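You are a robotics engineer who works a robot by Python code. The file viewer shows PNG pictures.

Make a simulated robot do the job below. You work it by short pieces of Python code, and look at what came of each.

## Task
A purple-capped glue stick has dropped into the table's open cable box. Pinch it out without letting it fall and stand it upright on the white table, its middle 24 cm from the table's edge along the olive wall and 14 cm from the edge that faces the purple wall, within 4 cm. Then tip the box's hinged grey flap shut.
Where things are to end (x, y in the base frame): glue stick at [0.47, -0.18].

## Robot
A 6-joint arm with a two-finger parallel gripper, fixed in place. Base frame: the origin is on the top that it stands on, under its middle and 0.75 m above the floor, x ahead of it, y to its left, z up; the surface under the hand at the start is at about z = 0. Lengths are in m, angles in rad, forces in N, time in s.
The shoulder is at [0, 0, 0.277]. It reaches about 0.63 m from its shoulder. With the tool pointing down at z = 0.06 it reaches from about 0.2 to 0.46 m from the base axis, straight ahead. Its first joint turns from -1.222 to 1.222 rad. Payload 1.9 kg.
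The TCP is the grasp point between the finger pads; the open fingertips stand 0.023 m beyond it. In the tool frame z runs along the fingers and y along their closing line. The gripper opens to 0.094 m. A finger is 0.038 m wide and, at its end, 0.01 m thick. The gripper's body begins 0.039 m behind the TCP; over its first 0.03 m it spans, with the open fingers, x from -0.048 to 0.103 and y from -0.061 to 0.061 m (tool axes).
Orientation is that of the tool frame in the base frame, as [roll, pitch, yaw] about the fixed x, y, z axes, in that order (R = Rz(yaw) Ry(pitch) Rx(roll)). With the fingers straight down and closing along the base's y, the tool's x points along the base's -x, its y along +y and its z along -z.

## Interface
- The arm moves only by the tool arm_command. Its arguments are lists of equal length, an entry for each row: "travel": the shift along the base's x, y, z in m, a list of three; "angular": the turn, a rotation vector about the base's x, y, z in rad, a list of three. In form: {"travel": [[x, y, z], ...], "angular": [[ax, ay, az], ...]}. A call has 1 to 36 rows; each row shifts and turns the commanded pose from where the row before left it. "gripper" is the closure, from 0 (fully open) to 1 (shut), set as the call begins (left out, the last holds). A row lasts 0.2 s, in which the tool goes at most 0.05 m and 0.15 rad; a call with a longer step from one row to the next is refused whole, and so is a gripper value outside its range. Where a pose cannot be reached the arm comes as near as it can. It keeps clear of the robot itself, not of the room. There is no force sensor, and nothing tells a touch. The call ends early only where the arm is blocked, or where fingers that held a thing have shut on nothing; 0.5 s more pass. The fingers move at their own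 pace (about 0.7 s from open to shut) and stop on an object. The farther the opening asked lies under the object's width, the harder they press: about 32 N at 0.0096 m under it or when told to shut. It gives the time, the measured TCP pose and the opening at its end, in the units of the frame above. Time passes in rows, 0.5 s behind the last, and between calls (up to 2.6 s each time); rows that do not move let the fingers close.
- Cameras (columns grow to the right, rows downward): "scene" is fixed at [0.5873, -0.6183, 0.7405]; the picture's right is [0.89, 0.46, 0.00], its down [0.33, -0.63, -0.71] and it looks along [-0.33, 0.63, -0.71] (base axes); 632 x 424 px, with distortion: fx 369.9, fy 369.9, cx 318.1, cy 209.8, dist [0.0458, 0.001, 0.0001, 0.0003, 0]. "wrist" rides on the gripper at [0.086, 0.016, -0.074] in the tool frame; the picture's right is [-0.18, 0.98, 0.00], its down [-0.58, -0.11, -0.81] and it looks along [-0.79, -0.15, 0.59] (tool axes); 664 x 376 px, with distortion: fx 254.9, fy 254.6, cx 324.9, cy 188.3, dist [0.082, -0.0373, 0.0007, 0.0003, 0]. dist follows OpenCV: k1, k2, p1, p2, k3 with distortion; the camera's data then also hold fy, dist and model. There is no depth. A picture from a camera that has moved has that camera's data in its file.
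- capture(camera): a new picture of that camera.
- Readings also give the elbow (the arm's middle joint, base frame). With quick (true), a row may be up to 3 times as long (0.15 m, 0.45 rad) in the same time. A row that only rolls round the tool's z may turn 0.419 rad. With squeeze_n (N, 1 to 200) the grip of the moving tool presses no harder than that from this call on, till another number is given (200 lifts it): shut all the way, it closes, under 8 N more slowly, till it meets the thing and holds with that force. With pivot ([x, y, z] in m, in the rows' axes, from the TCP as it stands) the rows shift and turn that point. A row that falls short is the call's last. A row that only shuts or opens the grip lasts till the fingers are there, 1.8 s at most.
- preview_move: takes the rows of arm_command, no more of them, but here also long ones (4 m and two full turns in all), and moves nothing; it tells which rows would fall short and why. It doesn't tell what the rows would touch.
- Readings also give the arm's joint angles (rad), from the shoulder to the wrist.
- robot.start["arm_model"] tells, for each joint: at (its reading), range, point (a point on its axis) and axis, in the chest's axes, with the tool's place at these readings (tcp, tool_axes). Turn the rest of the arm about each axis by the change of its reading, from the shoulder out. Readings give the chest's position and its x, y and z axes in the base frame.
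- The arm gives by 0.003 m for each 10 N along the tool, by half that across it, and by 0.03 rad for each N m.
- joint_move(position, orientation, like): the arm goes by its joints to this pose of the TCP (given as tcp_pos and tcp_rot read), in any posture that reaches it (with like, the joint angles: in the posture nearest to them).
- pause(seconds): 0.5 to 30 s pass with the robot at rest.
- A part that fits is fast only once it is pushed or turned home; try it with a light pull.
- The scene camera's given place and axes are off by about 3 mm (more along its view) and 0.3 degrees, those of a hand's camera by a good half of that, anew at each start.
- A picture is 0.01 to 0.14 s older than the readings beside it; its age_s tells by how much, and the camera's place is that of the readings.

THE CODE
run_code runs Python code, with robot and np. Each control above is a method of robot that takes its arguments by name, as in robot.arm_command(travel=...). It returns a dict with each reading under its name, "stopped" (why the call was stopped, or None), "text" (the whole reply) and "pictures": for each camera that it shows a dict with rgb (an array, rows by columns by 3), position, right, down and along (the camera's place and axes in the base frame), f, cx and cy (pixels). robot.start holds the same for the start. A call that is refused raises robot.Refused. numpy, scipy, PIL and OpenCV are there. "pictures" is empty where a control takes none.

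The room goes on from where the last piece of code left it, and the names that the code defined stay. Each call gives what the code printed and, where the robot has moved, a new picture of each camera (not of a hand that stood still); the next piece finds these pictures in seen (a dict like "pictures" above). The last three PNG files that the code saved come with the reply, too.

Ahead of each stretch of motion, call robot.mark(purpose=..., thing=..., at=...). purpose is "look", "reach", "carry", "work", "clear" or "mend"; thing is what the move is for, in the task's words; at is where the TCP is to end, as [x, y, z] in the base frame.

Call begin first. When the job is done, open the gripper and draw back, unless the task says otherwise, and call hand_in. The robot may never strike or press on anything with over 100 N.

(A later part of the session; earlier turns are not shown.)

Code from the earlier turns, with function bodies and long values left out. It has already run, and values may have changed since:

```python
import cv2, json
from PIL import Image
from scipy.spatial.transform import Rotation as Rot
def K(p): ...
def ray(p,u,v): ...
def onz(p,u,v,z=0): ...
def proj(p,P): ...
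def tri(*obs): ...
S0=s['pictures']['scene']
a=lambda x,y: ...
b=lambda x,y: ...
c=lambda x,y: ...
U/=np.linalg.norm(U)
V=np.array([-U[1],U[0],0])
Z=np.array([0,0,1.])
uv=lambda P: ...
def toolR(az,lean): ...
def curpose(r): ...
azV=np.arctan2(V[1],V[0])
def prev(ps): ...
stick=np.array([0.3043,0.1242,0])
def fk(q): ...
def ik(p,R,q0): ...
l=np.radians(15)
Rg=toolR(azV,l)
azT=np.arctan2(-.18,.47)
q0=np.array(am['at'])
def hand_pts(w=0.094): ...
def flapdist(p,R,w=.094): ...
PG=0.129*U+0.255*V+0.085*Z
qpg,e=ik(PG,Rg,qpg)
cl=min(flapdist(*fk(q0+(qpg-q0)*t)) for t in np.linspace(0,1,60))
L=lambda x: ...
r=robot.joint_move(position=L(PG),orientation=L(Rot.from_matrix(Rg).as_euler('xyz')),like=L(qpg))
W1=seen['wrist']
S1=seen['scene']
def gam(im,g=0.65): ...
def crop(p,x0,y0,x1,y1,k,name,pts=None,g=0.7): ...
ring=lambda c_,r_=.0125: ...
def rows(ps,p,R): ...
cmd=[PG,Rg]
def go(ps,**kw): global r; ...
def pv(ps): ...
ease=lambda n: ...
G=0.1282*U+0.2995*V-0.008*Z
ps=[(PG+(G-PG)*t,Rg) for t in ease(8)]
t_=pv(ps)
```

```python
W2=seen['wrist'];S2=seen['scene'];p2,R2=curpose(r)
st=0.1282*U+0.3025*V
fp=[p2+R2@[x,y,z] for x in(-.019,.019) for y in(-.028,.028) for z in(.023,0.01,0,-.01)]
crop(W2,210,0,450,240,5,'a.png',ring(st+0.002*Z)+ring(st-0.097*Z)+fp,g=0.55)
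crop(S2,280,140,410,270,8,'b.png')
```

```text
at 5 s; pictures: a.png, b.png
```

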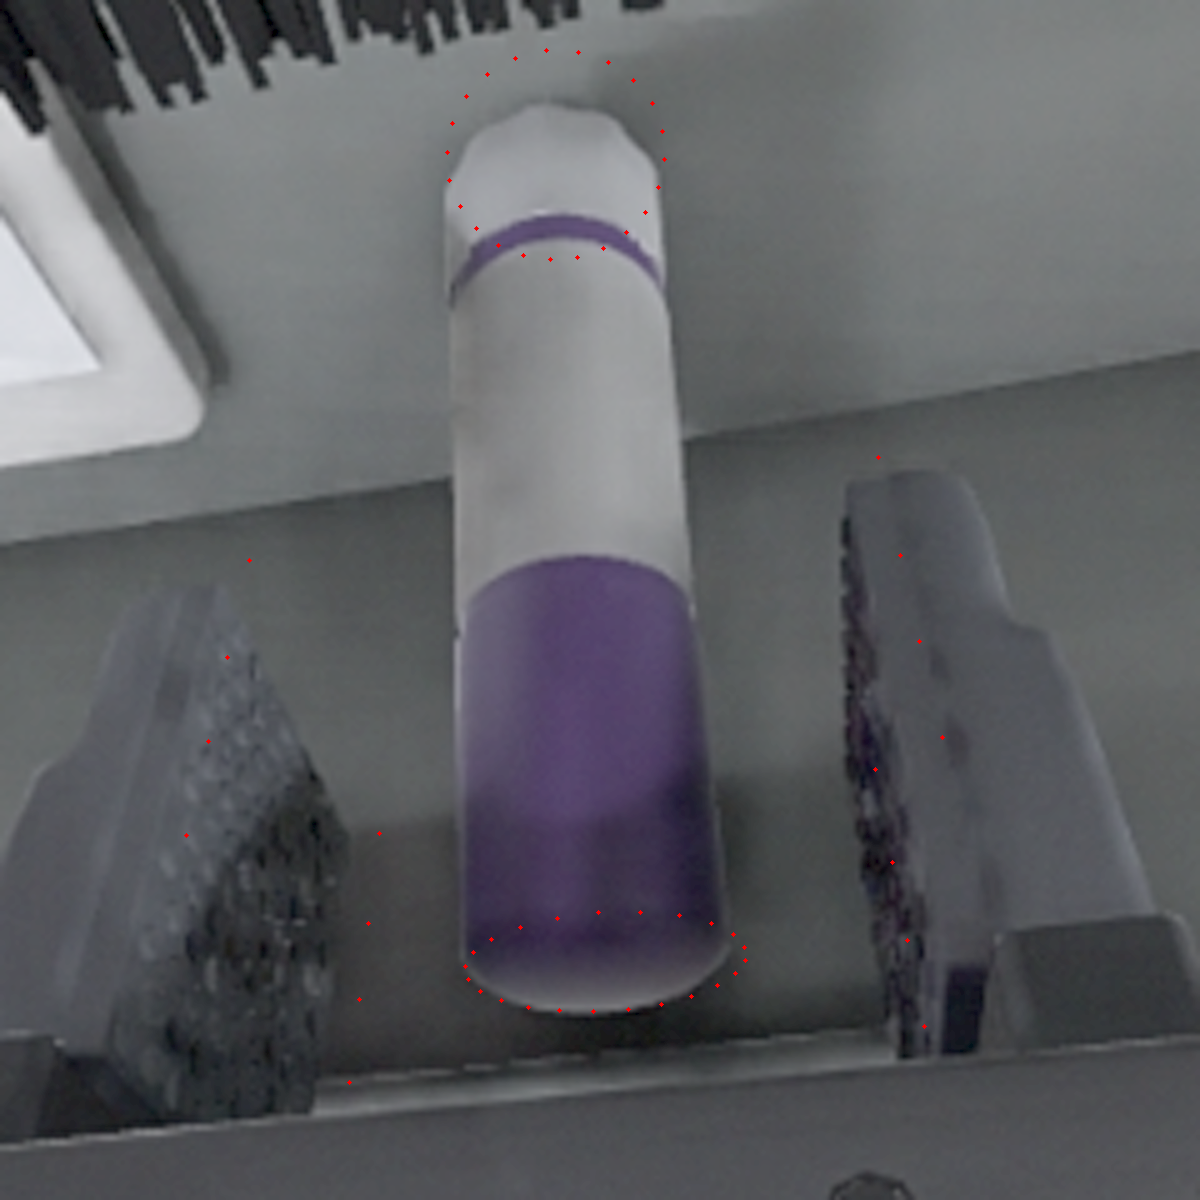

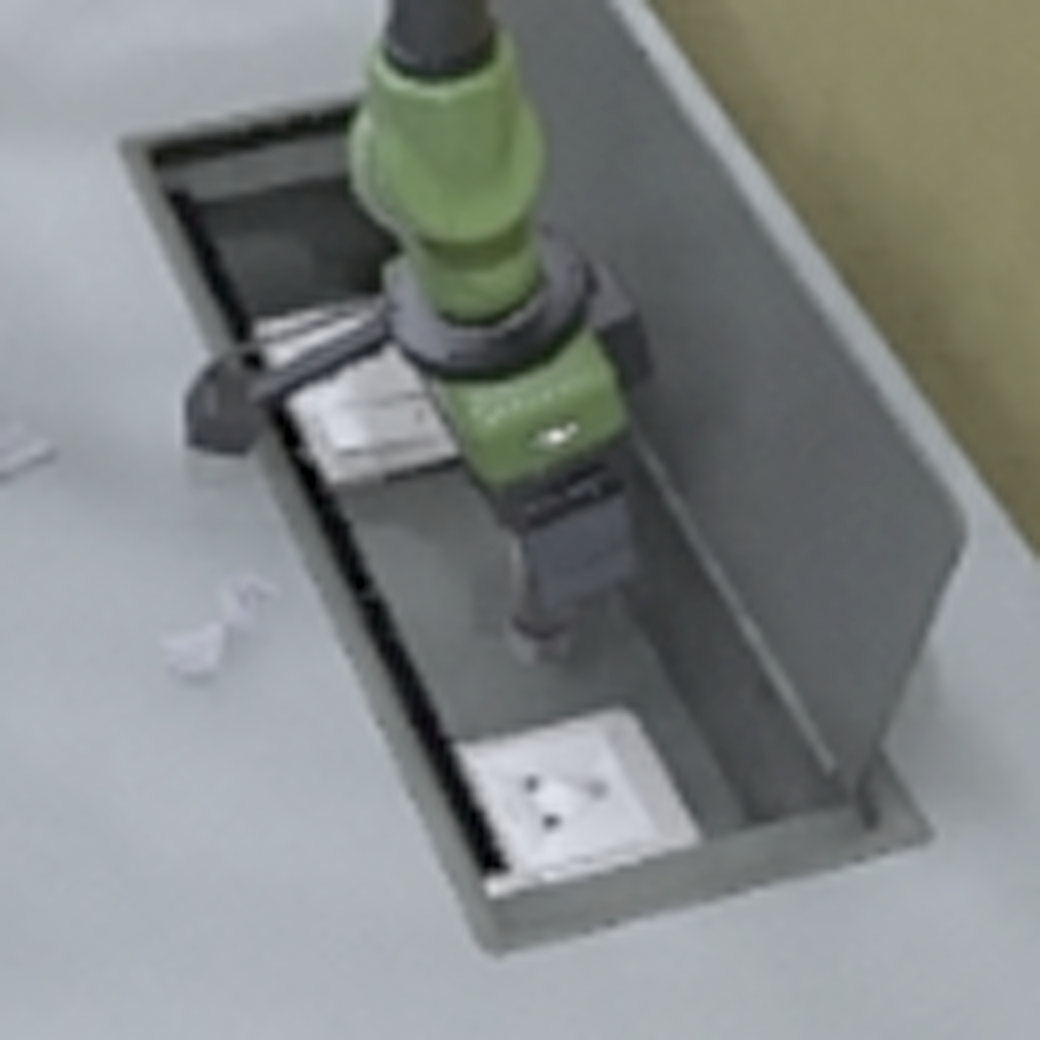

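```python
def onv(p,u,v,vv):
    o,d=ray(p,u,v);return o+d*(vv-o@V)/(d@V)
w2=lambda x,y:(W2,210+(x+.5)/5-.5,(y+.5)/5-.5)
w1=lambda x,y:(W1,270+(x+.5)/8-.5,(y+.5)/8-.5)
s0=lambda x,y:(S0,320+(x+.5)/12-.5,180+(y+.5)/12-.5)
X,e=tri(w2(575,555),w1(470,361));print('cap lower edge front',uv(X),e)
X,e=tri(w2(555,226),w1(447,52));print('ring front',uv(X),e)
X,e=tri(w2(597,1011),w1(497,857));print('top rear',uv(X),e)
for vv in(.289,.290,.291,.292): print(vv,uv(onv(*w2(550,103),vv)),uv(onv(*b(648,68),vv)))
X,e=tri(w2(550,103),b(642,68));print('foot',uv(X),e)
# scene: lowest point of silhouette
o,d=ray(*s0(324,521));h=d[:2]/np.linalg.norm(d[:2]);t=((st[:2]-o[:2])@h-.0122)/np.linalg.norm(d[:2]);print('scene foot',o+d*t)
o,d=ray(*s0(352,176));t=((st[:2]-o[:2])@h+.011)/np.linalg.norm(d[:2]);print('scene top',o+d*t)
X,e=tri((W1,157.2,77),(W2,94.5,125.5));print('floor corner',uv(X),e)
crop(W2,60,20,280,160,5,'a.png',g=.5);crop(W1,120,0,300,110,6,'b.png',g=.5)
```

```text
cap lower edge front [ 0.1269  0.2931 -0.0352] [0.0004, 0.0004]
ring front [ 0.1269  0.2924 -0.075 ] [0.0004, 0.0004]
top rear [0.1303 0.3163 0.0016] [0.0008, 0.0008]
0.289 [ 0.1266  0.289  -0.0878] [ 0.0978  0.289  -0.0333]
0.29 [ 0.1267  0.29   -0.0892] [ 0.1004  0.29   -0.0409]
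0.291 [ 0.1269  0.291  -0.0906] [ 0.1031  0.291  -0.0486]
0.292 [ 0.127  0.292 -0.092] [ 0.1058  0.292  -0.0562]
foot [ 0.1255  0.2972 -0.1016] [0.0027, 0.0027]
scene foot [ 0.3069  0.1132 -0.0966]
scene top [0.2987 0.1349 0.0027]
floor corner [ 0.3215  0.3428 -0.0929] [0.0, 0.0]
at 5 s; pictures: a.png, b.png
```

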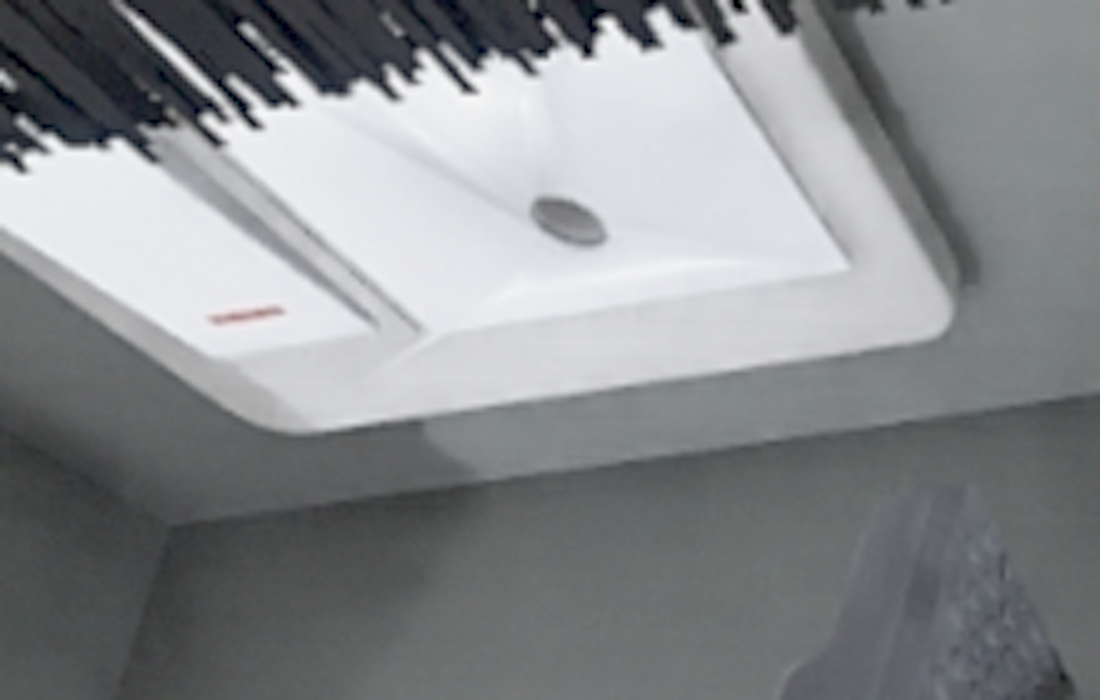

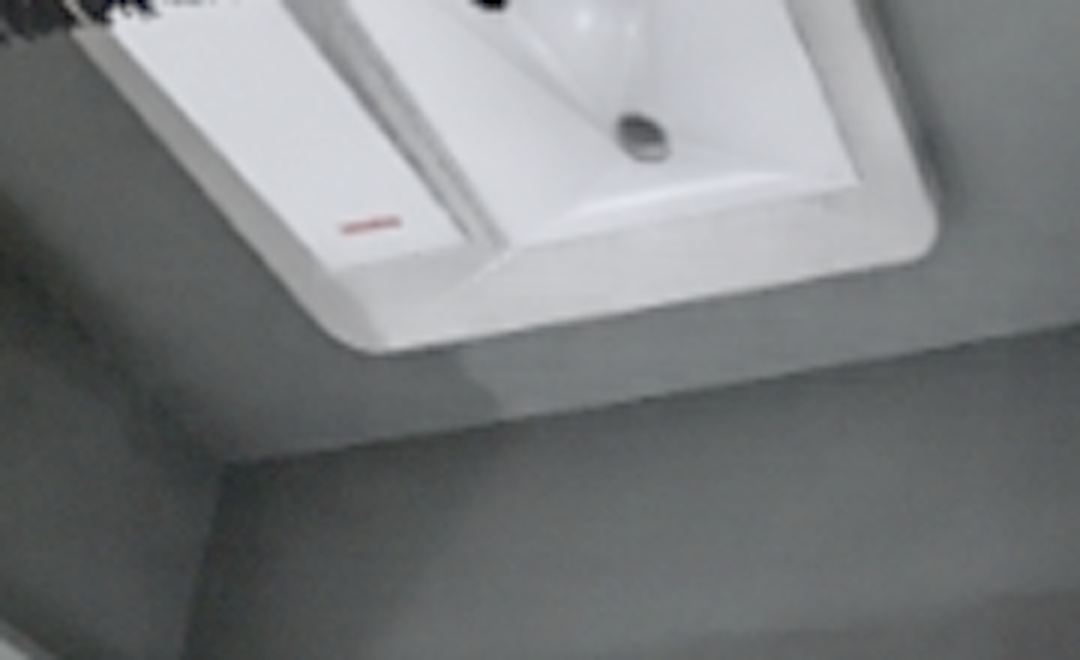

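```python
G2=G-0.002*U+0.0005*V
robot.mark(purpose='reach',thing='glue stick',at=L(G2))
go([(G2,Rg)]+[(G2,Rg)]*4,gripper=1.0,squeeze_n=22)
q=np.array(r['joint angles'])
dT=np.array([np.cos(azT),np.sin(azT),0]);RT=toolR(azT,l)
TP=np.array([.47,-.18,0])-0.004*dT
foot_t=Rg.T@(0.004*V-0.085*Z)
for v_,z_,az in((.275,.11,35),(.275,.115,28),(.28,.115,24)):
    P_=0.13*U+v_*V+z_*Z;q_=q
    for t in np.linspace(0,1,8):
        Rk=toolR(azV+(np.radians(az)-azV)*t**2,l);q_,e=ik(G2+(P_-G2)*t,Rk,q_);print('  ',q_,round(flapdist(G2+(P_-G2)*t,Rk,.025),3))
    qT,e=ik(TP+.11*Z,RT,np.array([0.3648,1.3,0,.57,-.3,1.15,-.3]))
    for t in np.linspace(0,1,9):
        p,R=fk(q_+(qT-q_)*t);print(uv(p),'foot',uv(p+R@foot_t),'tilt',np.degrees(np.arccos(min(1,(R@Rg.T@Z)[2]))).round(1))
```

```text
stopped None t 6.5 tcp [ 0.3013  0.1243 -0.0068] uv [ 0.127   0.3002 -0.0068] err [ 0.0007 -0.0004  0.0012] [-0.0002  0.001  -0.0028] w 0.0238 q [-0.332, 1.175, 0.0, 1.89, -0.583, -0.227, 0.243]
   [-0.3394  1.1763 -0.      1.8972 -0.5378 -0.2342  0.2071] 0.008
   [-0.3327  1.1095  0.      1.9509 -0.5829 -0.222   0.2438] 0.014
   [-0.3268  1.042  -0.      2.0001 -0.6406 -0.2049  0.2991] 0.02
   [-0.3218  0.9737 -0.      2.0447 -0.719  -0.1834  0.3811] 0.025
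   [-0.3178  0.9047 -0.      2.0845 -0.8334 -0.1577  0.5058] 0.03
   [-0.3149  0.8349 -0.      2.1194 -1.0164 -0.1296  0.706 ] 0.035
   [-0.313   0.7645 -0.      2.149  -1.3338 -0.1037  1.0501] 0.043
   [-0.3125  0.6939 -0.      2.173  -1.8535 -0.0922  1.6118] 0.049
[0.13  0.275 0.11 ] foot [0.1307 0.2789 0.025 ] tilt 0.0
[0.2024 0.3015 0.1132] foot [0.2184 0.3101 0.0301] tilt 10.6
[0.2713 0.306  0.1187] foot [0.2998 0.312  0.0387] tilt 18.4
[0.3304 0.2935 0.1229] foot [0.3657 0.2922 0.0455] tilt 23.0
[0.3764 0.2709 0.1236] foot [0.4119 0.2614 0.0468] tilt 24.2
[0.4091 0.2458 0.1204] foot [0.4393 0.2306 0.0423] tilt 22.1
[0.4311 0.2239 0.115 ] foot [0.4524 0.2084 0.0341] tilt 17.0
[0.4459 0.2088 0.1102] foot [0.4576 0.199  0.0265] tilt 9.5
[0.4572 0.2006 0.11  ] foot [0.4609 0.2022 0.025 ] tilt 0.0
   [-0.3394  1.1763 -0.      1.8972 -0.5378 -0.2342  0.2071] 0.008
   [-0.333   1.1067  0.      1.9526 -0.5827 -0.2208  0.2458] 0.014
   [-0.3282  1.0363  0.      2.0036 -0.6329 -0.2021  0.3013] 0.02
   [-0.325   0.965  -0.      2.0499 -0.6953 -0.1779  0.3802] 0.024
   [-0.3237  0.8928 -0.      2.0912 -0.7848 -0.1476  0.4972] 0.029
   [-0.3243  0.8198 -0.      2.1271 -0.9409 -0.1118  0.6919] 0.033
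   [-0.3271  0.7463 -0.      2.1569 -1.3005 -0.074   1.103 ] 0.043
   [-0.3322  0.6727 -0.      2.1797 -2.2048 -0.0584  2.0833] 0.048
[0.13  0.275 0.115] foot [0.1312 0.2788 0.03  ] tilt 0.0
[0.2025 0.3071 0.1208] foot [0.2194 0.3186 0.0382] tilt 11.7
[0.2744 0.3139 0.1289] foot [0.3056 0.3239 0.0504] tilt 20.6
[0.3368 0.2999 0.1346] foot [0.3766 0.3018 0.0595] tilt 26.1
[0.3845 0.2735 0.1351] foot [0.4253 0.2651 0.0609] tilt 27.6
[0.4167 0.2442 0.1298] foot [0.4515 0.2281 0.0538] tilt 25.3
[0.4363 0.22   0.1208] foot [0.4606 0.2024 0.0411] tilt 19.4
[0.4482 0.2054 0.1124] foot [0.4611 0.194  0.0291] tilt 10.8
[0.4572 0.2006 0.11  ] foot [0.4609 0.2022 0.025 ] tilt 0.0
   [-0.3394  1.1763 -0.      1.8972 -0.5378 -0.2342  0.2071] 0.008
   [-0.3343  1.1072 -0.      1.9493 -0.5886 -0.218   0.2532] 0.013
   [-0.3313  1.0373 -0.      1.9972 -0.6409 -0.1967  0.3155] 0.018
   [-0.3303  0.9667 -0.      2.0407 -0.7015 -0.1696  0.4004] 0.022
   [-0.3318  0.8953  0.      2.0792 -0.786  -0.136   0.5232] 0.025
   [-0.3357  0.8234  0.      2.1122 -0.944  -0.0954  0.7331] 0.028
   [-0.3423  0.7513  0.      2.1386 -1.4223 -0.0526  1.2789] 0.038
   [-0.3519  0.6797  0.      2.1572 -2.7502 -0.054   2.7129] 0.042
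[0.13  0.28  0.115] foot [0.1315 0.2837 0.03  ] tilt 0.0
[0.1997 0.3211 0.1242] foot [0.2158 0.3376 0.0423] tilt 13.2
[0.2758 0.333  0.1372] foot [0.3089 0.3512 0.0609] tilt 23.9
[0.3452 0.3174 0.1473] foot [0.3908 0.3272 0.0761] tilt 31.0
[0.3979 0.2838 0.1495] foot [0.4471 0.2799 0.0802] tilt 33.4
[0.4308 0.2456 0.1424] foot [0.4738 0.2297 0.0707] tilt 30.8
[0.4467 0.2153 0.1286] foot [0.4768 0.1951 0.0516] tilt 23.7
[0.453  0.2002 0.115 ] foot [0.4684 0.1862 0.0325] tilt 13.1
[0.4572 0.2006 0.11  ] foot [0.4609 0.2022 0.025 ] tilt 0.0
at 7 s; pictures: scene, wrist
```

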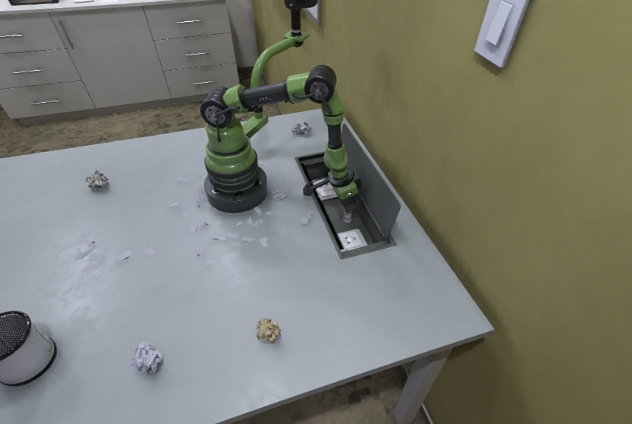

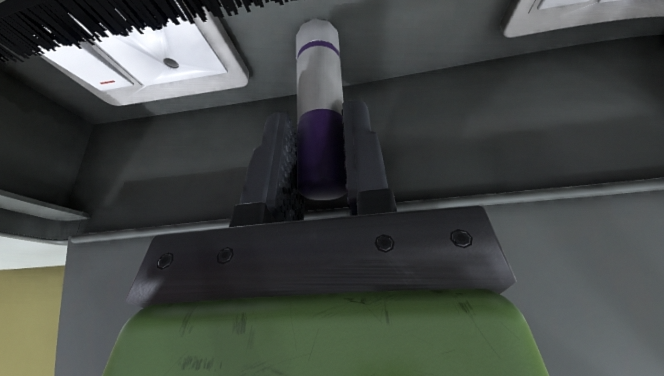

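```python
W3=seen['wrist'];p3,R3=curpose(r)
print('brush',uv(onz(W3,215,27,-0.005)),uv(onz(W3,215,27,-0.02)),uv(onz(W1,100,12,-0.005)),uv(onz(W1,100,12,-0.02)))
for u_,v_,z_,az,ln in((.135,.26,.11,30,16),(.135,.255,.11,25,16),(.135,.255,.11,28,18)):
    P_=u_*U+v_*V+z_*Z;q_=q
    for t in np.linspace(0,1,8):
        Rk=toolR(azV+(np.radians(az)-azV)*t**2,l+(np.radians(ln)-l)*t**2);pk=G2+(P_-G2)*t;q_,e=ik(pk,Rk,q_);print('  ',q_,round(flapdist(pk,Rk,.025),3))
    for t in np.linspace(0,1,9):
        p,R=fk(q_+(qT-q_)*t);print(uv(p),'foot',uv(p+R@foot_t),'tilt',np.degrees(np.arccos(min(1,(R@Rg.T@Z)[2]))).round(1),round(flapdist(p,R,.025),3))
```

```text
brush [ 0.1372  0.2291 -0.005 ] [ 0.1449  0.2389 -0.02  ] [ 0.2361  0.2261 -0.005 ] [ 0.2493  0.234  -0.02  ]
   [-0.3394  1.1763 -0.      1.8972 -0.5378 -0.2342  0.2071] 0.008
   [-0.3271  1.1082 -0.      1.96   -0.5621 -0.2299  0.2229] 0.016
   [-0.3158  1.0393 -0.      2.0189 -0.5864 -0.2215  0.2485] 0.024
   [-0.3055  0.9692 -0.      2.074  -0.6125 -0.2087  0.2859] 0.031
   [-0.2964  0.8979 -0.      2.125  -0.6433 -0.1908  0.3376] 0.038
   [-0.2888  0.825  -0.      2.1717 -0.6836 -0.1673  0.4083] 0.044
   [-0.2828  0.7507 -0.      2.2137 -0.7447 -0.1372  0.5089] 0.052
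   [-0.2789  0.6749 -0.      2.2503 -0.8595 -0.0999  0.672 ] 0.062
[0.135 0.26  0.11 ] foot [0.1365 0.2653 0.0251] tilt 1.0 0.062
[0.194  0.2759 0.1064] foot [0.2042 0.2792 0.0219] tilt 5.8 0.042
[0.2495 0.2811 0.1048] foot [0.2652 0.2808 0.0212] tilt 9.6 0.031
[0.2996 0.2776 0.1043] foot [0.3177 0.2733 0.0213] tilt 11.8 0.027
[0.3434 0.2676 0.1042] foot [0.3611 0.2601 0.0214] tilt 12.3 0.029
[0.3807 0.2533 0.1044] foot [0.3959 0.2445 0.0212] tilt 11.2 0.038
[0.4117 0.2367 0.1051] foot [0.4231 0.2288 0.0211] tilt 8.6 0.053
[0.4371 0.2188 0.1067] foot [0.4443 0.2145 0.022 ] tilt 4.8 0.073
[0.4572 0.2006 0.11  ] foot [0.4609 0.2022 0.025 ] tilt 0.0 0.097
   [-0.3394  1.1763 -0.      1.8972 -0.5378 -0.2342  0.2071] 0.008
   [-0.3263  1.1077  0.      1.9636 -0.5514 -0.2328  0.2143] 0.017
   [-0.3145  1.0382 -0.      2.0265 -0.5581 -0.2272  0.2285] 0.025
   [-0.3042  0.9674  0.      2.0857 -0.5586 -0.2168  0.25  ] 0.032
   [-0.2957  0.895  -0.      2.1409 -0.5526 -0.2007  0.2786] 0.039
   [-0.2894  0.821   0.      2.1918 -0.5387 -0.1777  0.3123] 0.045
   [-0.2856  0.7451 -0.      2.2376 -0.5125 -0.146   0.3459] 0.053
   [-0.285   0.6677 -0.      2.2773 -0.4562 -0.1037  0.3609] 0.065
[0.135 0.255 0.11 ] foot [0.1369 0.2601 0.0251] tilt 1.0 0.065
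[0.186  0.2716 0.1048] foot [0.1927 0.2745 0.02  ] tilt 3.3 0.043
[0.2362 0.2799 0.1016] foot [0.2459 0.2802 0.0171] tilt 5.5 0.031
[0.284  0.2804 0.1001] foot [0.295  0.2783 0.0158] tilt 6.7 0.027
[0.3284 0.2741 0.0999] foot [0.3392 0.2703 0.0156] tilt 7.0 0.027
[0.3684 0.2619 0.1008] foot [0.378  0.2574 0.0164] tilt 6.4 0.034
[0.4035 0.245  0.1028] foot [0.4112 0.2411 0.0182] tilt 5.0 0.049
[0.4332 0.2242 0.1059] foot [0.4388 0.2224 0.021 ] tilt 2.8 0.07
[0.4572 0.2006 0.11  ] foot [0.4609 0.2022 0.025 ] tilt 0.0 0.097
   [-0.3394  1.1763 -0.      1.8972 -0.5378 -0.2342  0.2071] 0.008
   [-0.3259  1.1078  0.      1.964  -0.5511 -0.2341  0.2132] 0.017
   [-0.3131  1.0384  0.      2.028  -0.5566 -0.2324  0.224 ] 0.025
   [-0.3011  0.9679  0.      2.0893 -0.5543 -0.2287  0.2392] 0.033
   [-0.2903  0.8958  0.      2.1478 -0.5431 -0.2224  0.2576] 0.04
   [-0.2811  0.822  -0.      2.2032 -0.5203 -0.2124  0.2767] 0.047
   [-0.2741  0.7462 -0.      2.2552 -0.4808 -0.1974  0.2909] 0.056
   [-0.2703  0.6683 -0.      2.303  -0.4133 -0.1759  0.2888] 0.066
[0.135 0.255 0.11 ] foot [0.1375 0.2631 0.0253] tilt 3.0 0.066
[0.1865 0.2714 0.104 ] foot [0.194  0.2768 0.0194] tilt 4.1 0.045
[0.2371 0.2796 0.1004] foot [0.2476 0.2819 0.016 ] tilt 5.8 0.032
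[0.2852 0.28   0.0986] foot [0.2971 0.2795 0.0144] tilt 6.9 0.027
[0.3297 0.2737 0.0984] foot [0.3414 0.271  0.0142] tilt 7.1 0.027
[0.3697 0.2615 0.0996] foot [0.38   0.2578 0.0152] tilt 6.5 0.034
[0.4046 0.2446 0.1019] foot [0.4128 0.2412 0.0173] tilt 5.1 0.049
[0.4338 0.224  0.1054] foot [0.4397 0.2223 0.0205] tilt 2.9 0.07
[0.4572 0.2006 0.11  ] foot [0.4609 0.2022 0.025 ] tilt 0.0 0.097
at 7 s; pictures: none, as the robot has not moved
```

```python
PL=.138*U+.258*V+.118*Z
ps=[(G2+(PL-G2)*t,toolR(azV+(np.radians(26)-azV)*t**2,l+(np.radians(18.5)-l)*t**2)) for t in ease(9)]
q_=q
for p,R in ps: q_,e=ik(p,R,q_);print(q_,round(flapdist(p,R,.025),3))
t_=pv(ps);print(t_)
if 'every row' in t_:
    robot.mark(purpose='carry',thing='glue stick',at=L(TP+.086*Z))
    go(ps)
```

```text
[-0.3364  1.1611 -0.      1.9115 -0.5442 -0.2334  0.2105] 0.01
[-0.3278  1.117  -0.      1.9517 -0.5605 -0.2309  0.2215] 0.015
[-0.3152  1.0488 -0.      2.0111 -0.5795 -0.2259  0.2425] 0.023
[-0.301   0.9639  0.      2.0804 -0.5926 -0.2175  0.2744] 0.031
[-0.2878  0.8712 -0.      2.1496 -0.5916 -0.2043  0.3131] 0.04
[-0.2782  0.7817  0.      2.21   -0.5702 -0.186   0.3472] 0.048
[-0.2733  0.7069  0.      2.2552 -0.5285 -0.165   0.3633] 0.058
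[-0.272   0.6571  0.      2.2825 -0.4803 -0.1475  0.3587] 0.062
[-0.272   0.6396  0.      2.2914 -0.4573 -0.1406  0.352 ] 0.064
every row is in reach
stopped None t 8.9 tcp [0.2817 0.0863 0.117 ] uv [0.1398 0.2594 0.117 ] err [ 0.0022 -0.0003 -0.001 ] [-0.      0.001   0.0029] w 0.0238 q [-0.264, 0.646, 0.0, 2.281, -0.504, -0.136, 0.386]
at 9 s; pictures: scene, wrist
```

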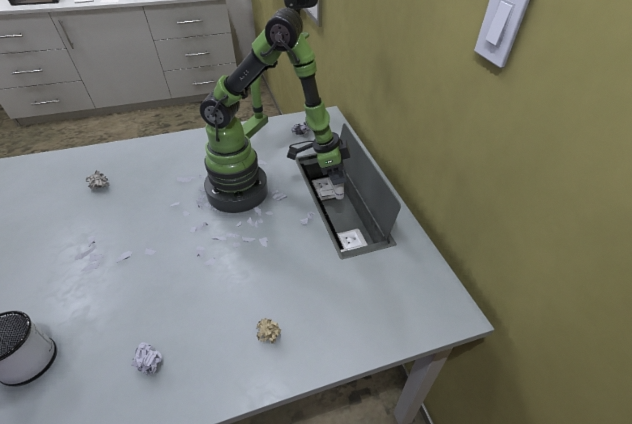

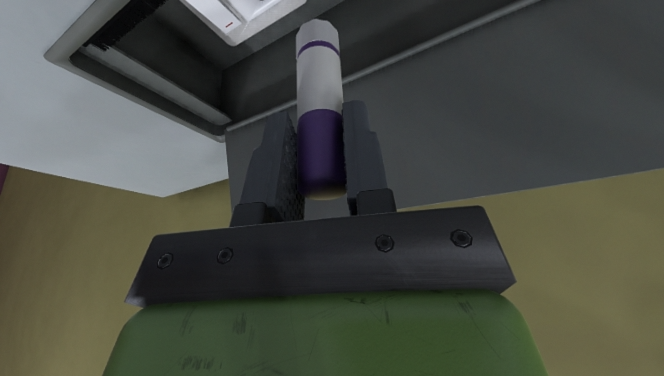

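```python
W4=seen['wrist']
q=np.array(r['joint angles']);PT=TP+.115*Z
qT,e=ik(PT,RT,qT);print(qT,e)
path=[fk(q+(qT-q)*t) for t in np.linspace(0,1,40)]
mz=min((p+R@foot_t)[2] for p,R in path);mf=min(flapdist(p,R,.025) for p,R in path);print(mz,mf)
assert mz>.018 and mf>.02
r=robot.joint_move(position=L(PT),orientation=L(Rot.from_matrix(RT).as_euler('xyz')),like=L(qT));cmd[:]=[PT,RT]
print(r['text'])
```

```text
[ 0.3648  1.3117 -0.      0.5923 -0.3119  1.1441 -0.3104] 2.38646982041503e-08
0.02322201589240888 0.03379244642578086
Traceback (most recent call last):
  File "code17", line 7, in <module>
    r=robot.joint_move(position=L(PT),orientation=L(Rot.from_matrix(RT).as_euler('xyz')),like=L(qT));cmd[:]=[PT,RT]
Refused: it found no way there; nothing moved
at 9 s; pictures: scene, wrist
```

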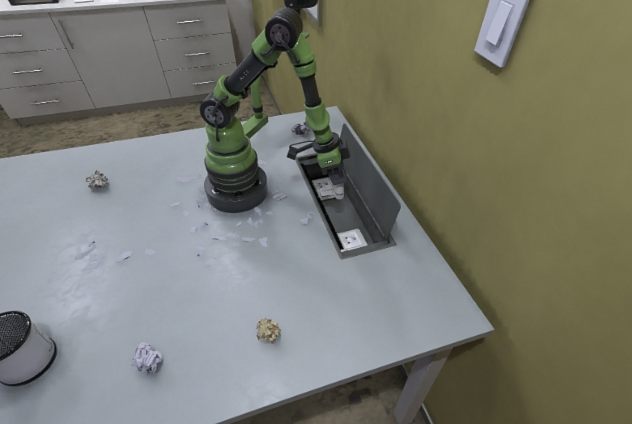

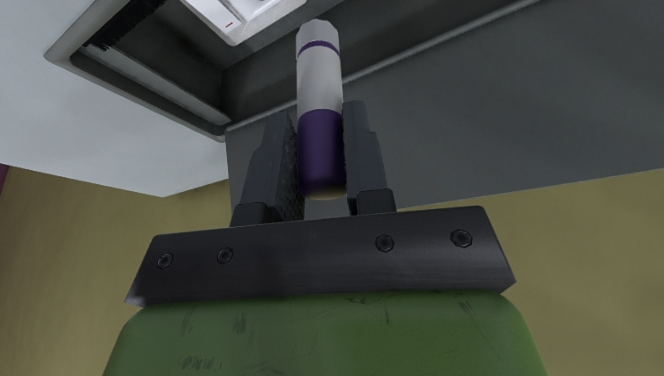

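```python
from scipy.spatial.transform import Slerp
qs,e=ik(cmd[0],cmd[1],q);print(q,qs)
psA=[fk(qs+(qT-qs)*t) for t in ease(14)]
print('joint-like',pv(psA))
sl=Slerp([0,1],Rot.from_matrix([cmd[1],RT]))
psB=[(cmd[0]+(PT-cmd[0])*t,sl(min(t,1)).as_matrix()) for t in ease(14)]
print('straight',pv(psB))
q_=qs
for p,R in psB: q_,e=ik(p,R,q_);print(q_)
```

```text
[-0.264  0.646  0.     2.281 -0.504 -0.136  0.386] [-0.272   0.6396  0.      2.2914 -0.4573 -0.1406  0.352 ]
joint-like every row is in reach
straight would fall short: row 10, 11, 12, 13 (row 10: joint 4, 6 at its end (1 is at the shoulder); short by 0.03 m and 0.087 rad; another posture of the arm reaches the last pose)
[-0.2582  0.6416  0.      2.2841 -0.4936 -0.135   0.3822]
[-0.2184  0.6482  0.      2.2609 -0.622  -0.1183  0.4938]
[-0.1574  0.6606  0.      2.2185 -0.93   -0.0939  0.7792]
[-0.0826  0.6808 -0.      2.153  -1.6041 -0.0805  1.4388]
[-0.0022  0.7108 -0.      2.0616 -2.3325 -0.1157  2.1846]
[ 0.0763  0.7522 -0.      1.9431 -2.6787 -0.1946  2.5807]
[ 0.1477  0.8058 -0.      1.7986 -2.8262 -0.2984  2.8019]
[ 0.209   0.8711 -0.      1.6308 -2.8913 -0.4191  2.9588]
[ 0.2593  0.9468 -0.      1.4439 -2.9152 -0.5519  3.0868]
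[ 0.2989  1.0304 -0.      1.2432 -2.9147 -0.6929  3.1972]
[ 0.3284  1.1186 -0.      1.0361 -2.8983 -0.8371  3.2927]
[ 0.3488  1.2057 -0.      0.8346 -2.8721 -0.9767  3.3724]
[ 0.3608  1.2794 -0.      0.6657 -2.8441 -1.0935  3.431 ]
[ 0.3647  1.3119 -0.      0.5916 -2.8303 -1.1448  3.4547]
at 9 s; pictures: scene, wrist
```

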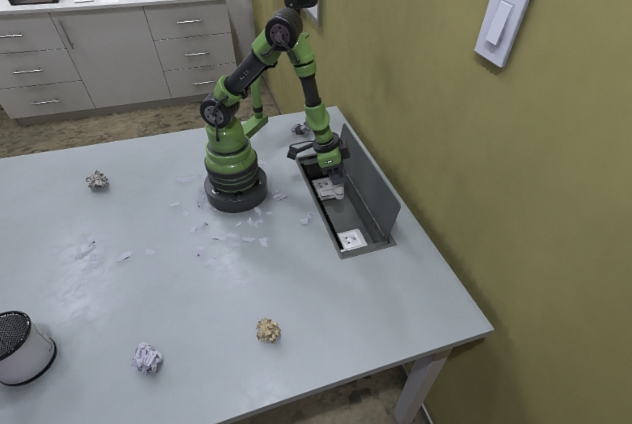

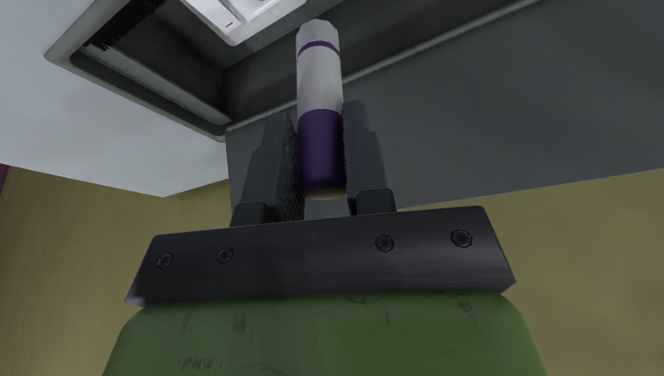

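```python
T,A=rows(psA,*cmd);print(np.linalg.norm(T,axis=1).max(),np.linalg.norm(A,axis=1).max())
robot.mark(purpose='carry',thing='glue stick',at=L(TP+.086*Z))
go(psA);
```

```text
0.03996140097636424 0.09951723554446991
stopped None t 12.4 tcp [ 0.4662 -0.1761  0.1154] uv [0.4554 0.2023 0.1154] err [-0.0001  0.0025  0.0004] [-0.004  -0.0008 -0.0008] w 0.0238 q [0.363, 1.326, 0.0, 0.557, -0.323, 1.166, -0.314]
at 12 s; pictures: scene, wrist
```

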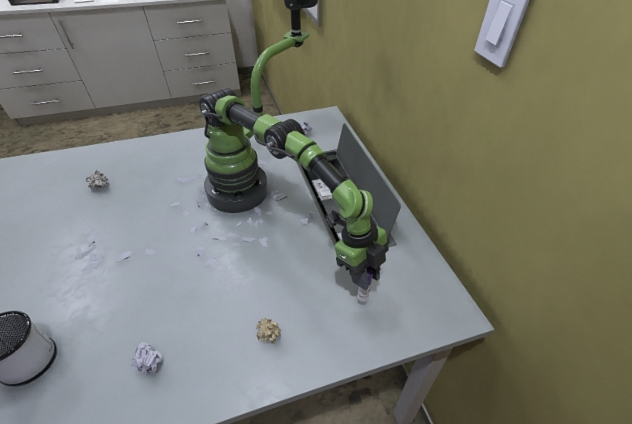

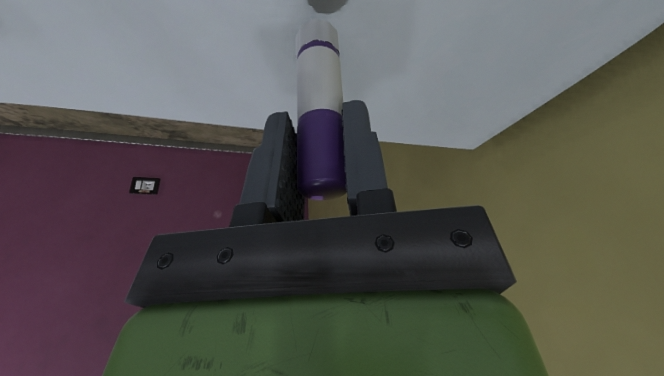

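```python
W5=seen['wrist'];S5=seen['scene'];p5,R5=curpose(r)
ft=p5+R5@foot_t;print(ft)
crop(S5,335,255,395,320,16,'a.png',ring(ft)+ring(ft+.095*Z)+[p5+R5@[x,-.022,.023] for x in(-.019,.019)],g=1)
im=np.hstack([cv2.resize(gam(w['rgb'][0:215,270:370]),None,fx=4,fy=4,interpolation=cv2.INTER_CUBIC) for w in(W2,W3,W5)]);Image.fromarray(im).save('b.png')
```

```text
[ 0.47   -0.1779  0.0304]
at 12 s; pictures: a.png, b.png
```

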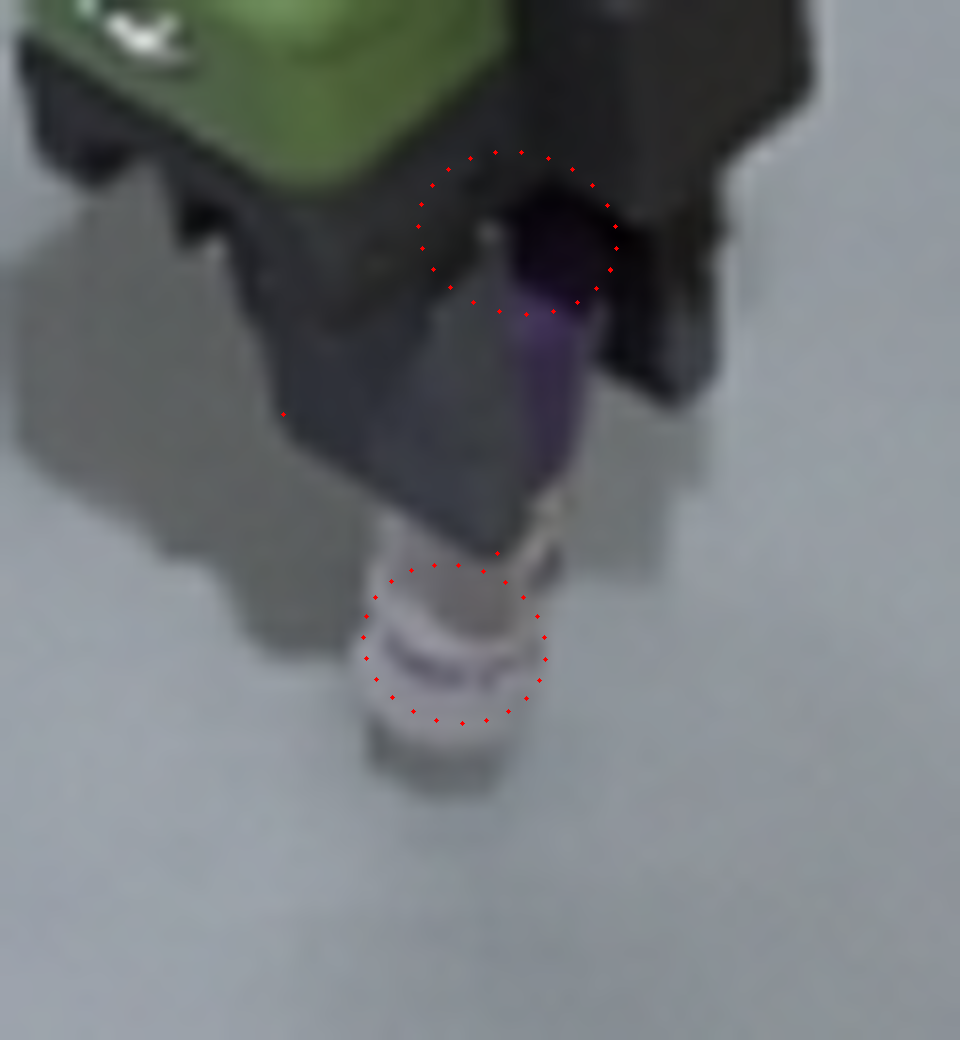

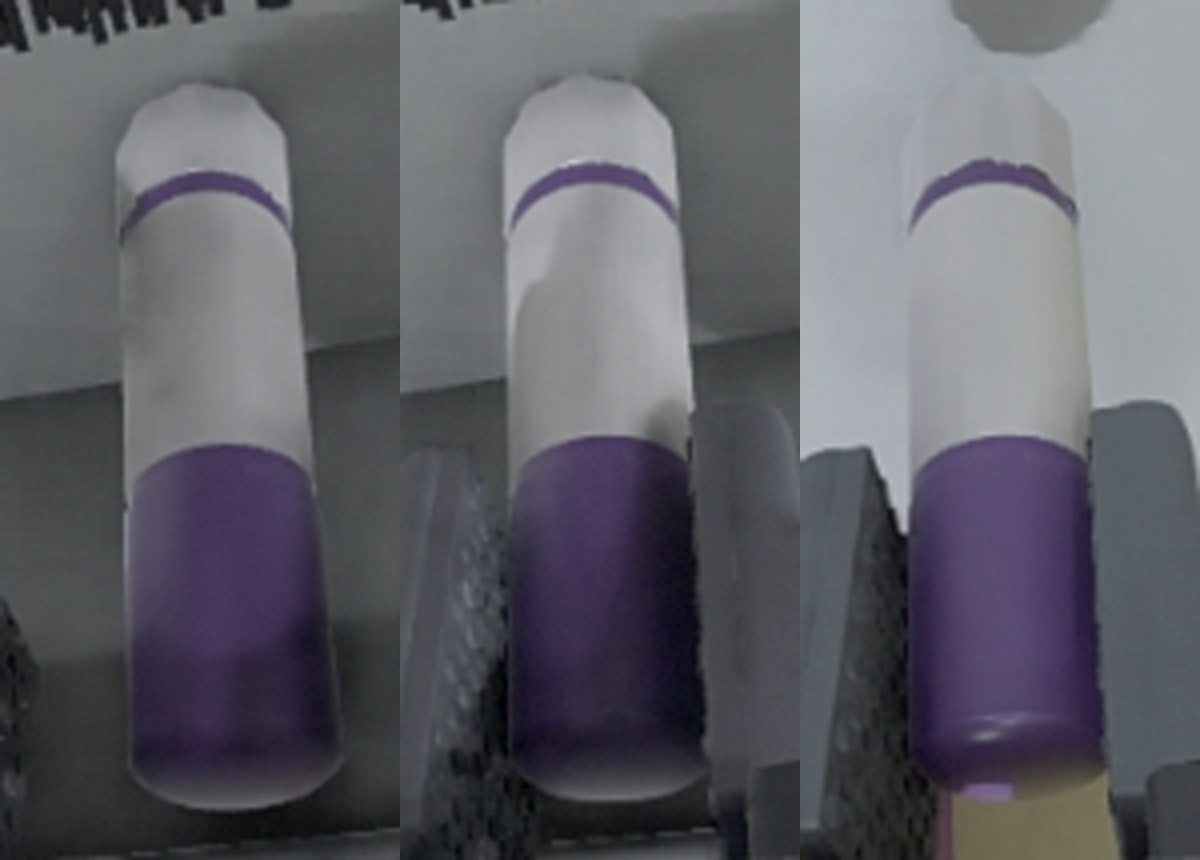

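```python
PD=TP+.086*Z
ps=[(PT+(PD-PT)*t,RT) for t in ease(5)]
go(ps);
W6=robot.capture(camera='wrist')['pictures']['wrist'];S6=robot.capture(camera='scene')['pictures']['scene'];p6,R6=curpose(r)
crop(S6,335,255,395,320,16,'a.png',ring((p6+R6@foot_t)*[1,1,0]),g=1)
im=np.hstack([cv2.resize(gam(w['rgb'][0:215,270:370],1),None,fx=4,fy=4,interpolation=cv2.INTER_CUBIC) for w in(W3,W5,W6)]);Image.fromarray(im).save('b.png')
```

```text
stopped None t 13.7 tcp [ 0.4662 -0.1792  0.0877] uv [0.4576 0.2001 0.0877] err [-0.0001 -0.0006  0.0017] [-0.0047 -0.0027 -0.0008] w 0.0238 q [0.363, 1.395, 0.0, 0.541, -0.304, 1.101, -0.293]
at 14 s; pictures: scene, wrist, a.png, b.png
```

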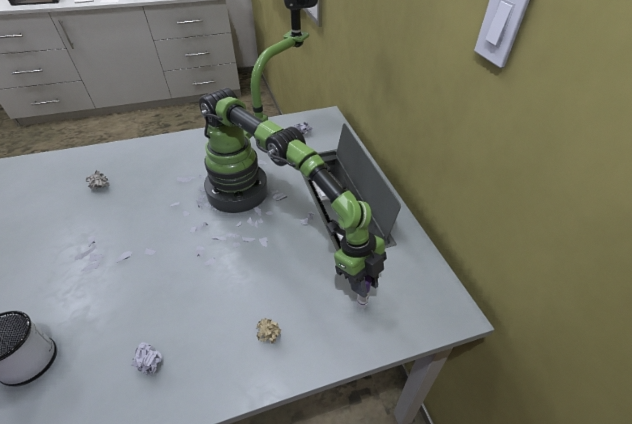

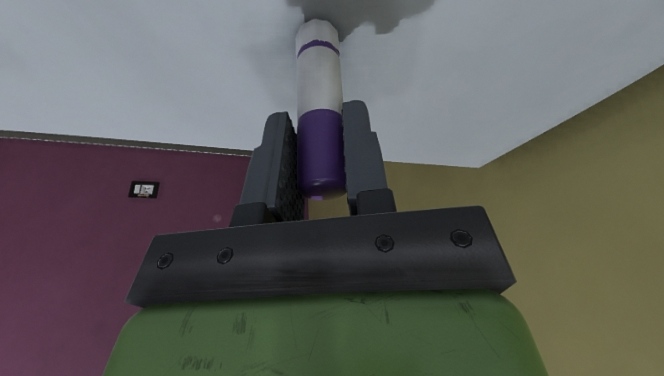

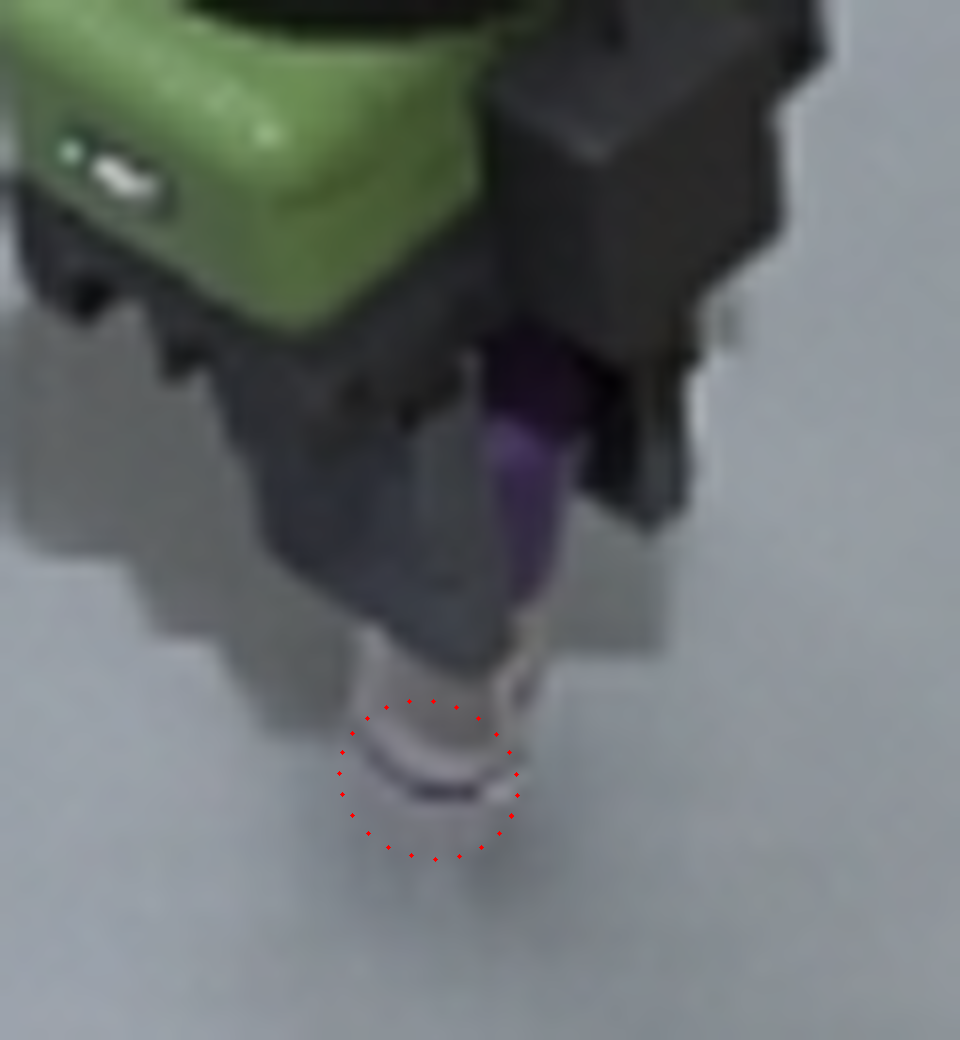

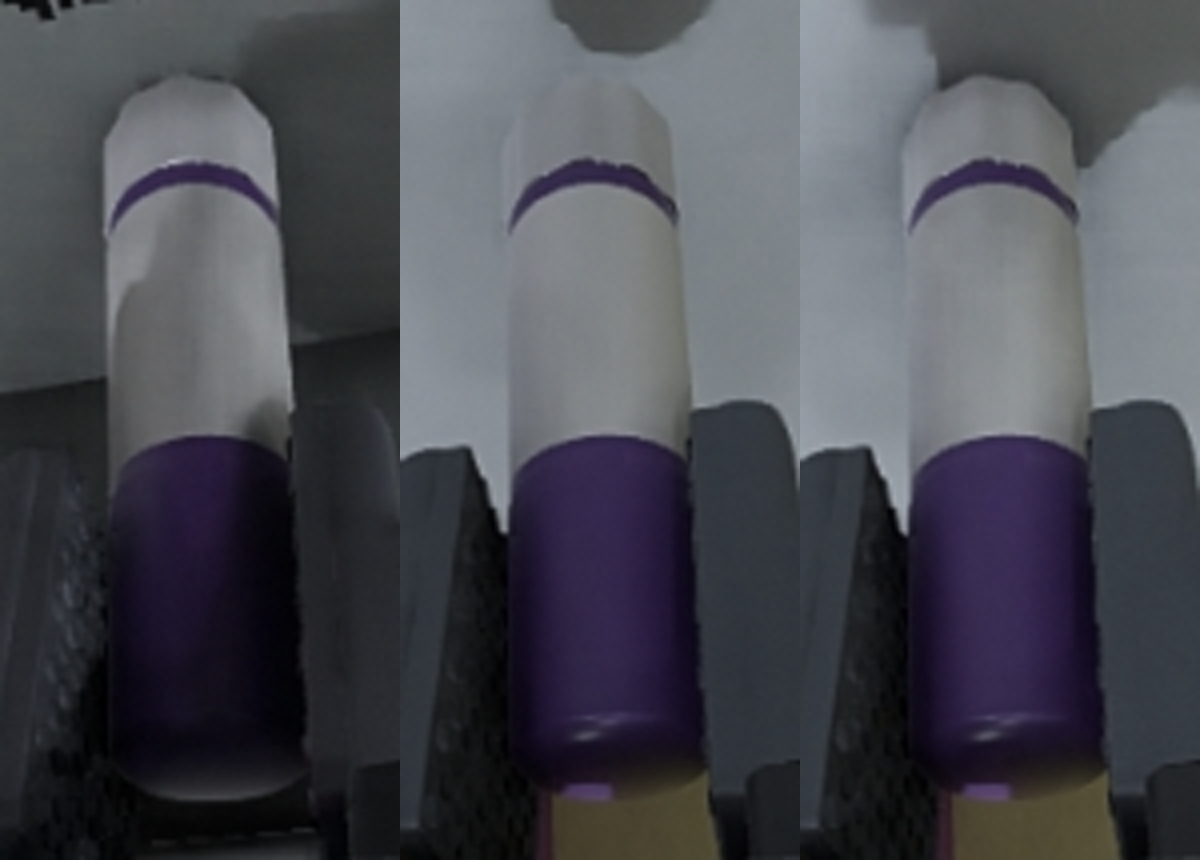

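```python
PU=PD-0.06*RT[:,2]
ps=[(PD,RT)]*2+[(PD+(PU-PD)*t,RT) for t in ease(4)]
t_=pv(ps);print(t_)
if 'every row' in t_:
    robot.mark(purpose='clear',thing='glue stick',at=L(PU))
    go(ps,gripper=0.0)
from scipy.interpolate import PchipInterpolator
P=lambda u_,v_,z_:u_*U+v_*V+z_*Z
RF=toolR(azV,np.radians(3));PF=P(.2,.396,.118)
wp=np.array([PU,P(.36,.262,.172),P(.235,.372,.172),P(.205,.394,.156),PF])
sarc=np.r_[0,np.cumsum(np.linalg.norm(np.diff(wp,axis=0),axis=1))];sp=PchipInterpolator(sarc/sarc[-1],wp)
sl=Slerp([0,1],Rot.from_matrix([RT,RF]))
psF=[(sp(t),sl(min(1,t/.85)).as_matrix()) for t in ease(16)]
q_=np.array(r['joint angles'])
for p,R in psF: q_,e=ik(p,R,q_);print(uv(p),q_,round(e,4),round(flapdist(p,R),3))
T,A=rows(psF,*cmd);print(np.linalg.norm(T,axis=1).max(),np.linalg.norm(A,axis=1).max());print(pv(psF))
```

```text
every row is in reach
stopped None t 15.8 tcp [ 0.4524 -0.1729  0.1449] uv [0.4434 0.1949 0.1449] err [0.0006 0.0001 0.0009] [ 0.0024  0.0021 -0.0014] w 0.094 q [0.363, 1.147, 0.0, 0.819, -0.288, 1.072, -0.286]
[0.4404 0.1964 0.1452] [ 0.3589  1.1243  0.      0.8637 -0.2802  1.0453 -0.2871] 0.0 0.098
[0.4328 0.2024 0.1488] [ 0.3414  1.0969  0.      0.905  -0.2754  1.0361 -0.3069] 0.0 0.093
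[0.4205 0.2123 0.1547] [ 0.3121  1.0569  0.      0.9617 -0.2702  1.0285 -0.3402] 0.0 0.085
[0.4039 0.2256 0.1619] [ 0.2708  1.0113  0.      1.022  -0.2669  1.0282 -0.3859] 0.0 0.075
[0.3836 0.2422 0.1687] [ 0.2179  0.9689 -0.      1.0762 -0.2663  1.0358 -0.4406] 0.0 0.064
[0.3606 0.2615 0.172 ] [ 0.1541  0.9398 -0.      1.1187 -0.2667  1.0453 -0.4992] 0.0 0.052
[0.3355 0.2834 0.172 ] [ 0.0806  0.9281 -0.      1.1405 -0.2698  1.0618 -0.5596] 0.0 0.04
[0.3092 0.3069 0.172 ] [ 0.0008  0.9306 -0.      1.1317 -0.28    1.0999 -0.6249] 0.0 0.032
[0.283  0.3306 0.172 ] [-0.0797  0.9474 -0.      1.0925 -0.2965  1.1584 -0.6959] 0.0 0.03
[0.2579 0.3527 0.172 ] [-0.1553  0.9762  0.      1.0278 -0.3183  1.233  -0.7723] 0.0 0.03
[0.2352 0.3719 0.172 ] [-0.2218  1.0131 -0.      0.9461 -0.3441  1.3172 -0.8516] 0.0 0.029
[0.2121 0.3893 0.1637] [-0.2862  1.0647 -0.      0.8744 -0.359   1.3665 -0.9025] 0.0 0.026
[0.2033 0.3948 0.1503] [-0.3098  1.0907 -0.      0.8849 -0.3435  1.3203 -0.8632] 0.0 0.021
[0.2008 0.3958 0.1344] [-0.316   1.119  -0.      0.9035 -0.3232  1.2623 -0.8385] 0.0 0.02
[0.2001 0.396  0.1223] [-0.3177  1.143  -0.      0.9119 -0.3095  1.2226 -0.8244] 0.0 0.019
[0.2   0.396 0.118] [-0.3179  1.1522 -0.      0.9137 -0.3049  1.2092 -0.8201] 0.0 0.019
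0.0353221514328809 0.13471984918960306
every row is in reach
at 16 s; pictures: scene, wrist
```

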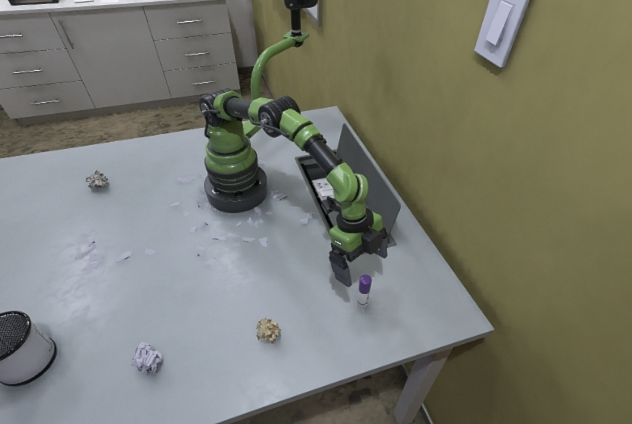

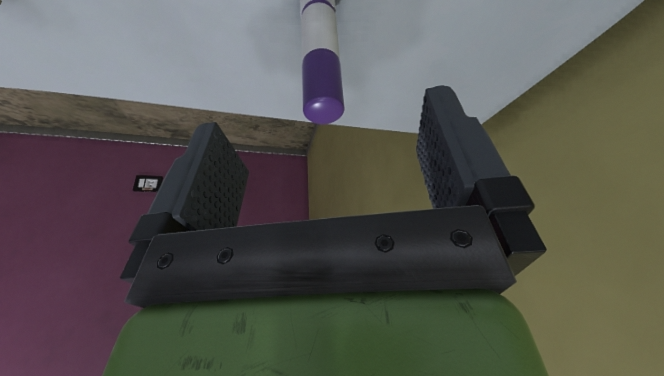

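```python
W7=seen['wrist'];S7=seen['scene']
wv=[uv(onz(W7,316,126,-.75)),uv(onz(W7,307.5,152,-.75))];print(wv)
print('stick top',tri((W7,323.5,111),(S7,365.7,278.5)))
if min(w[1] for w in wv)>0.46:
    robot.mark(purpose='reach',thing="box's hinged grey flap",at=L(PF))
    go(psF)
```

```text
[array([ 1.6422,  0.4674, -0.75  ]), array([ 1.9655,  0.4691, -0.75  ])]
stick top (array([ 0.4711, -0.1814,  0.0971]), [0.0005, 0.0005])
stopped None t 19.5 tcp [0.4224 0.1416 0.1184] uv [0.201  0.3976 0.1184] err [0.0018 0.0004 0.0004] [-0.0035  0.0012 -0.003 ] w 0.094 q [-0.316, 1.168, 0.0, 0.874, -0.319, 1.239, -0.827]
at 19 s; pictures: scene, wrist
```

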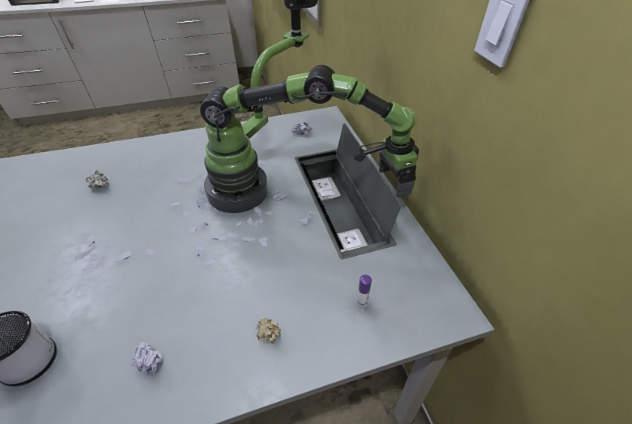

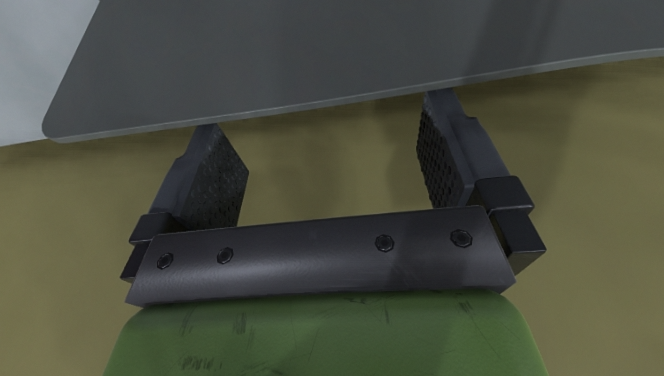

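```python
PE=P(.2,.318,.114)
ps=[(PF+(PE-PF)*t,RF) for t in ease(8)]
t_=pv(ps);print(t_)
if 'every row' in t_:
    robot.mark(purpose='work',thing="box's hinged grey flap",at=L(PE))
    go(ps)
```

```text
every row is in reach
stopped None t 21.4 tcp [0.3652 0.0858 0.1133] uv [0.1995 0.3177 0.1133] err [-0.0006  0.0001 -0.0007] [-0.0021 -0.0016 -0.0011] w 0.094 q [-0.216, 0.899, 0.0, 1.529, -0.162, 0.778, -0.806]
at 22 s; pictures: scene, wrist
```

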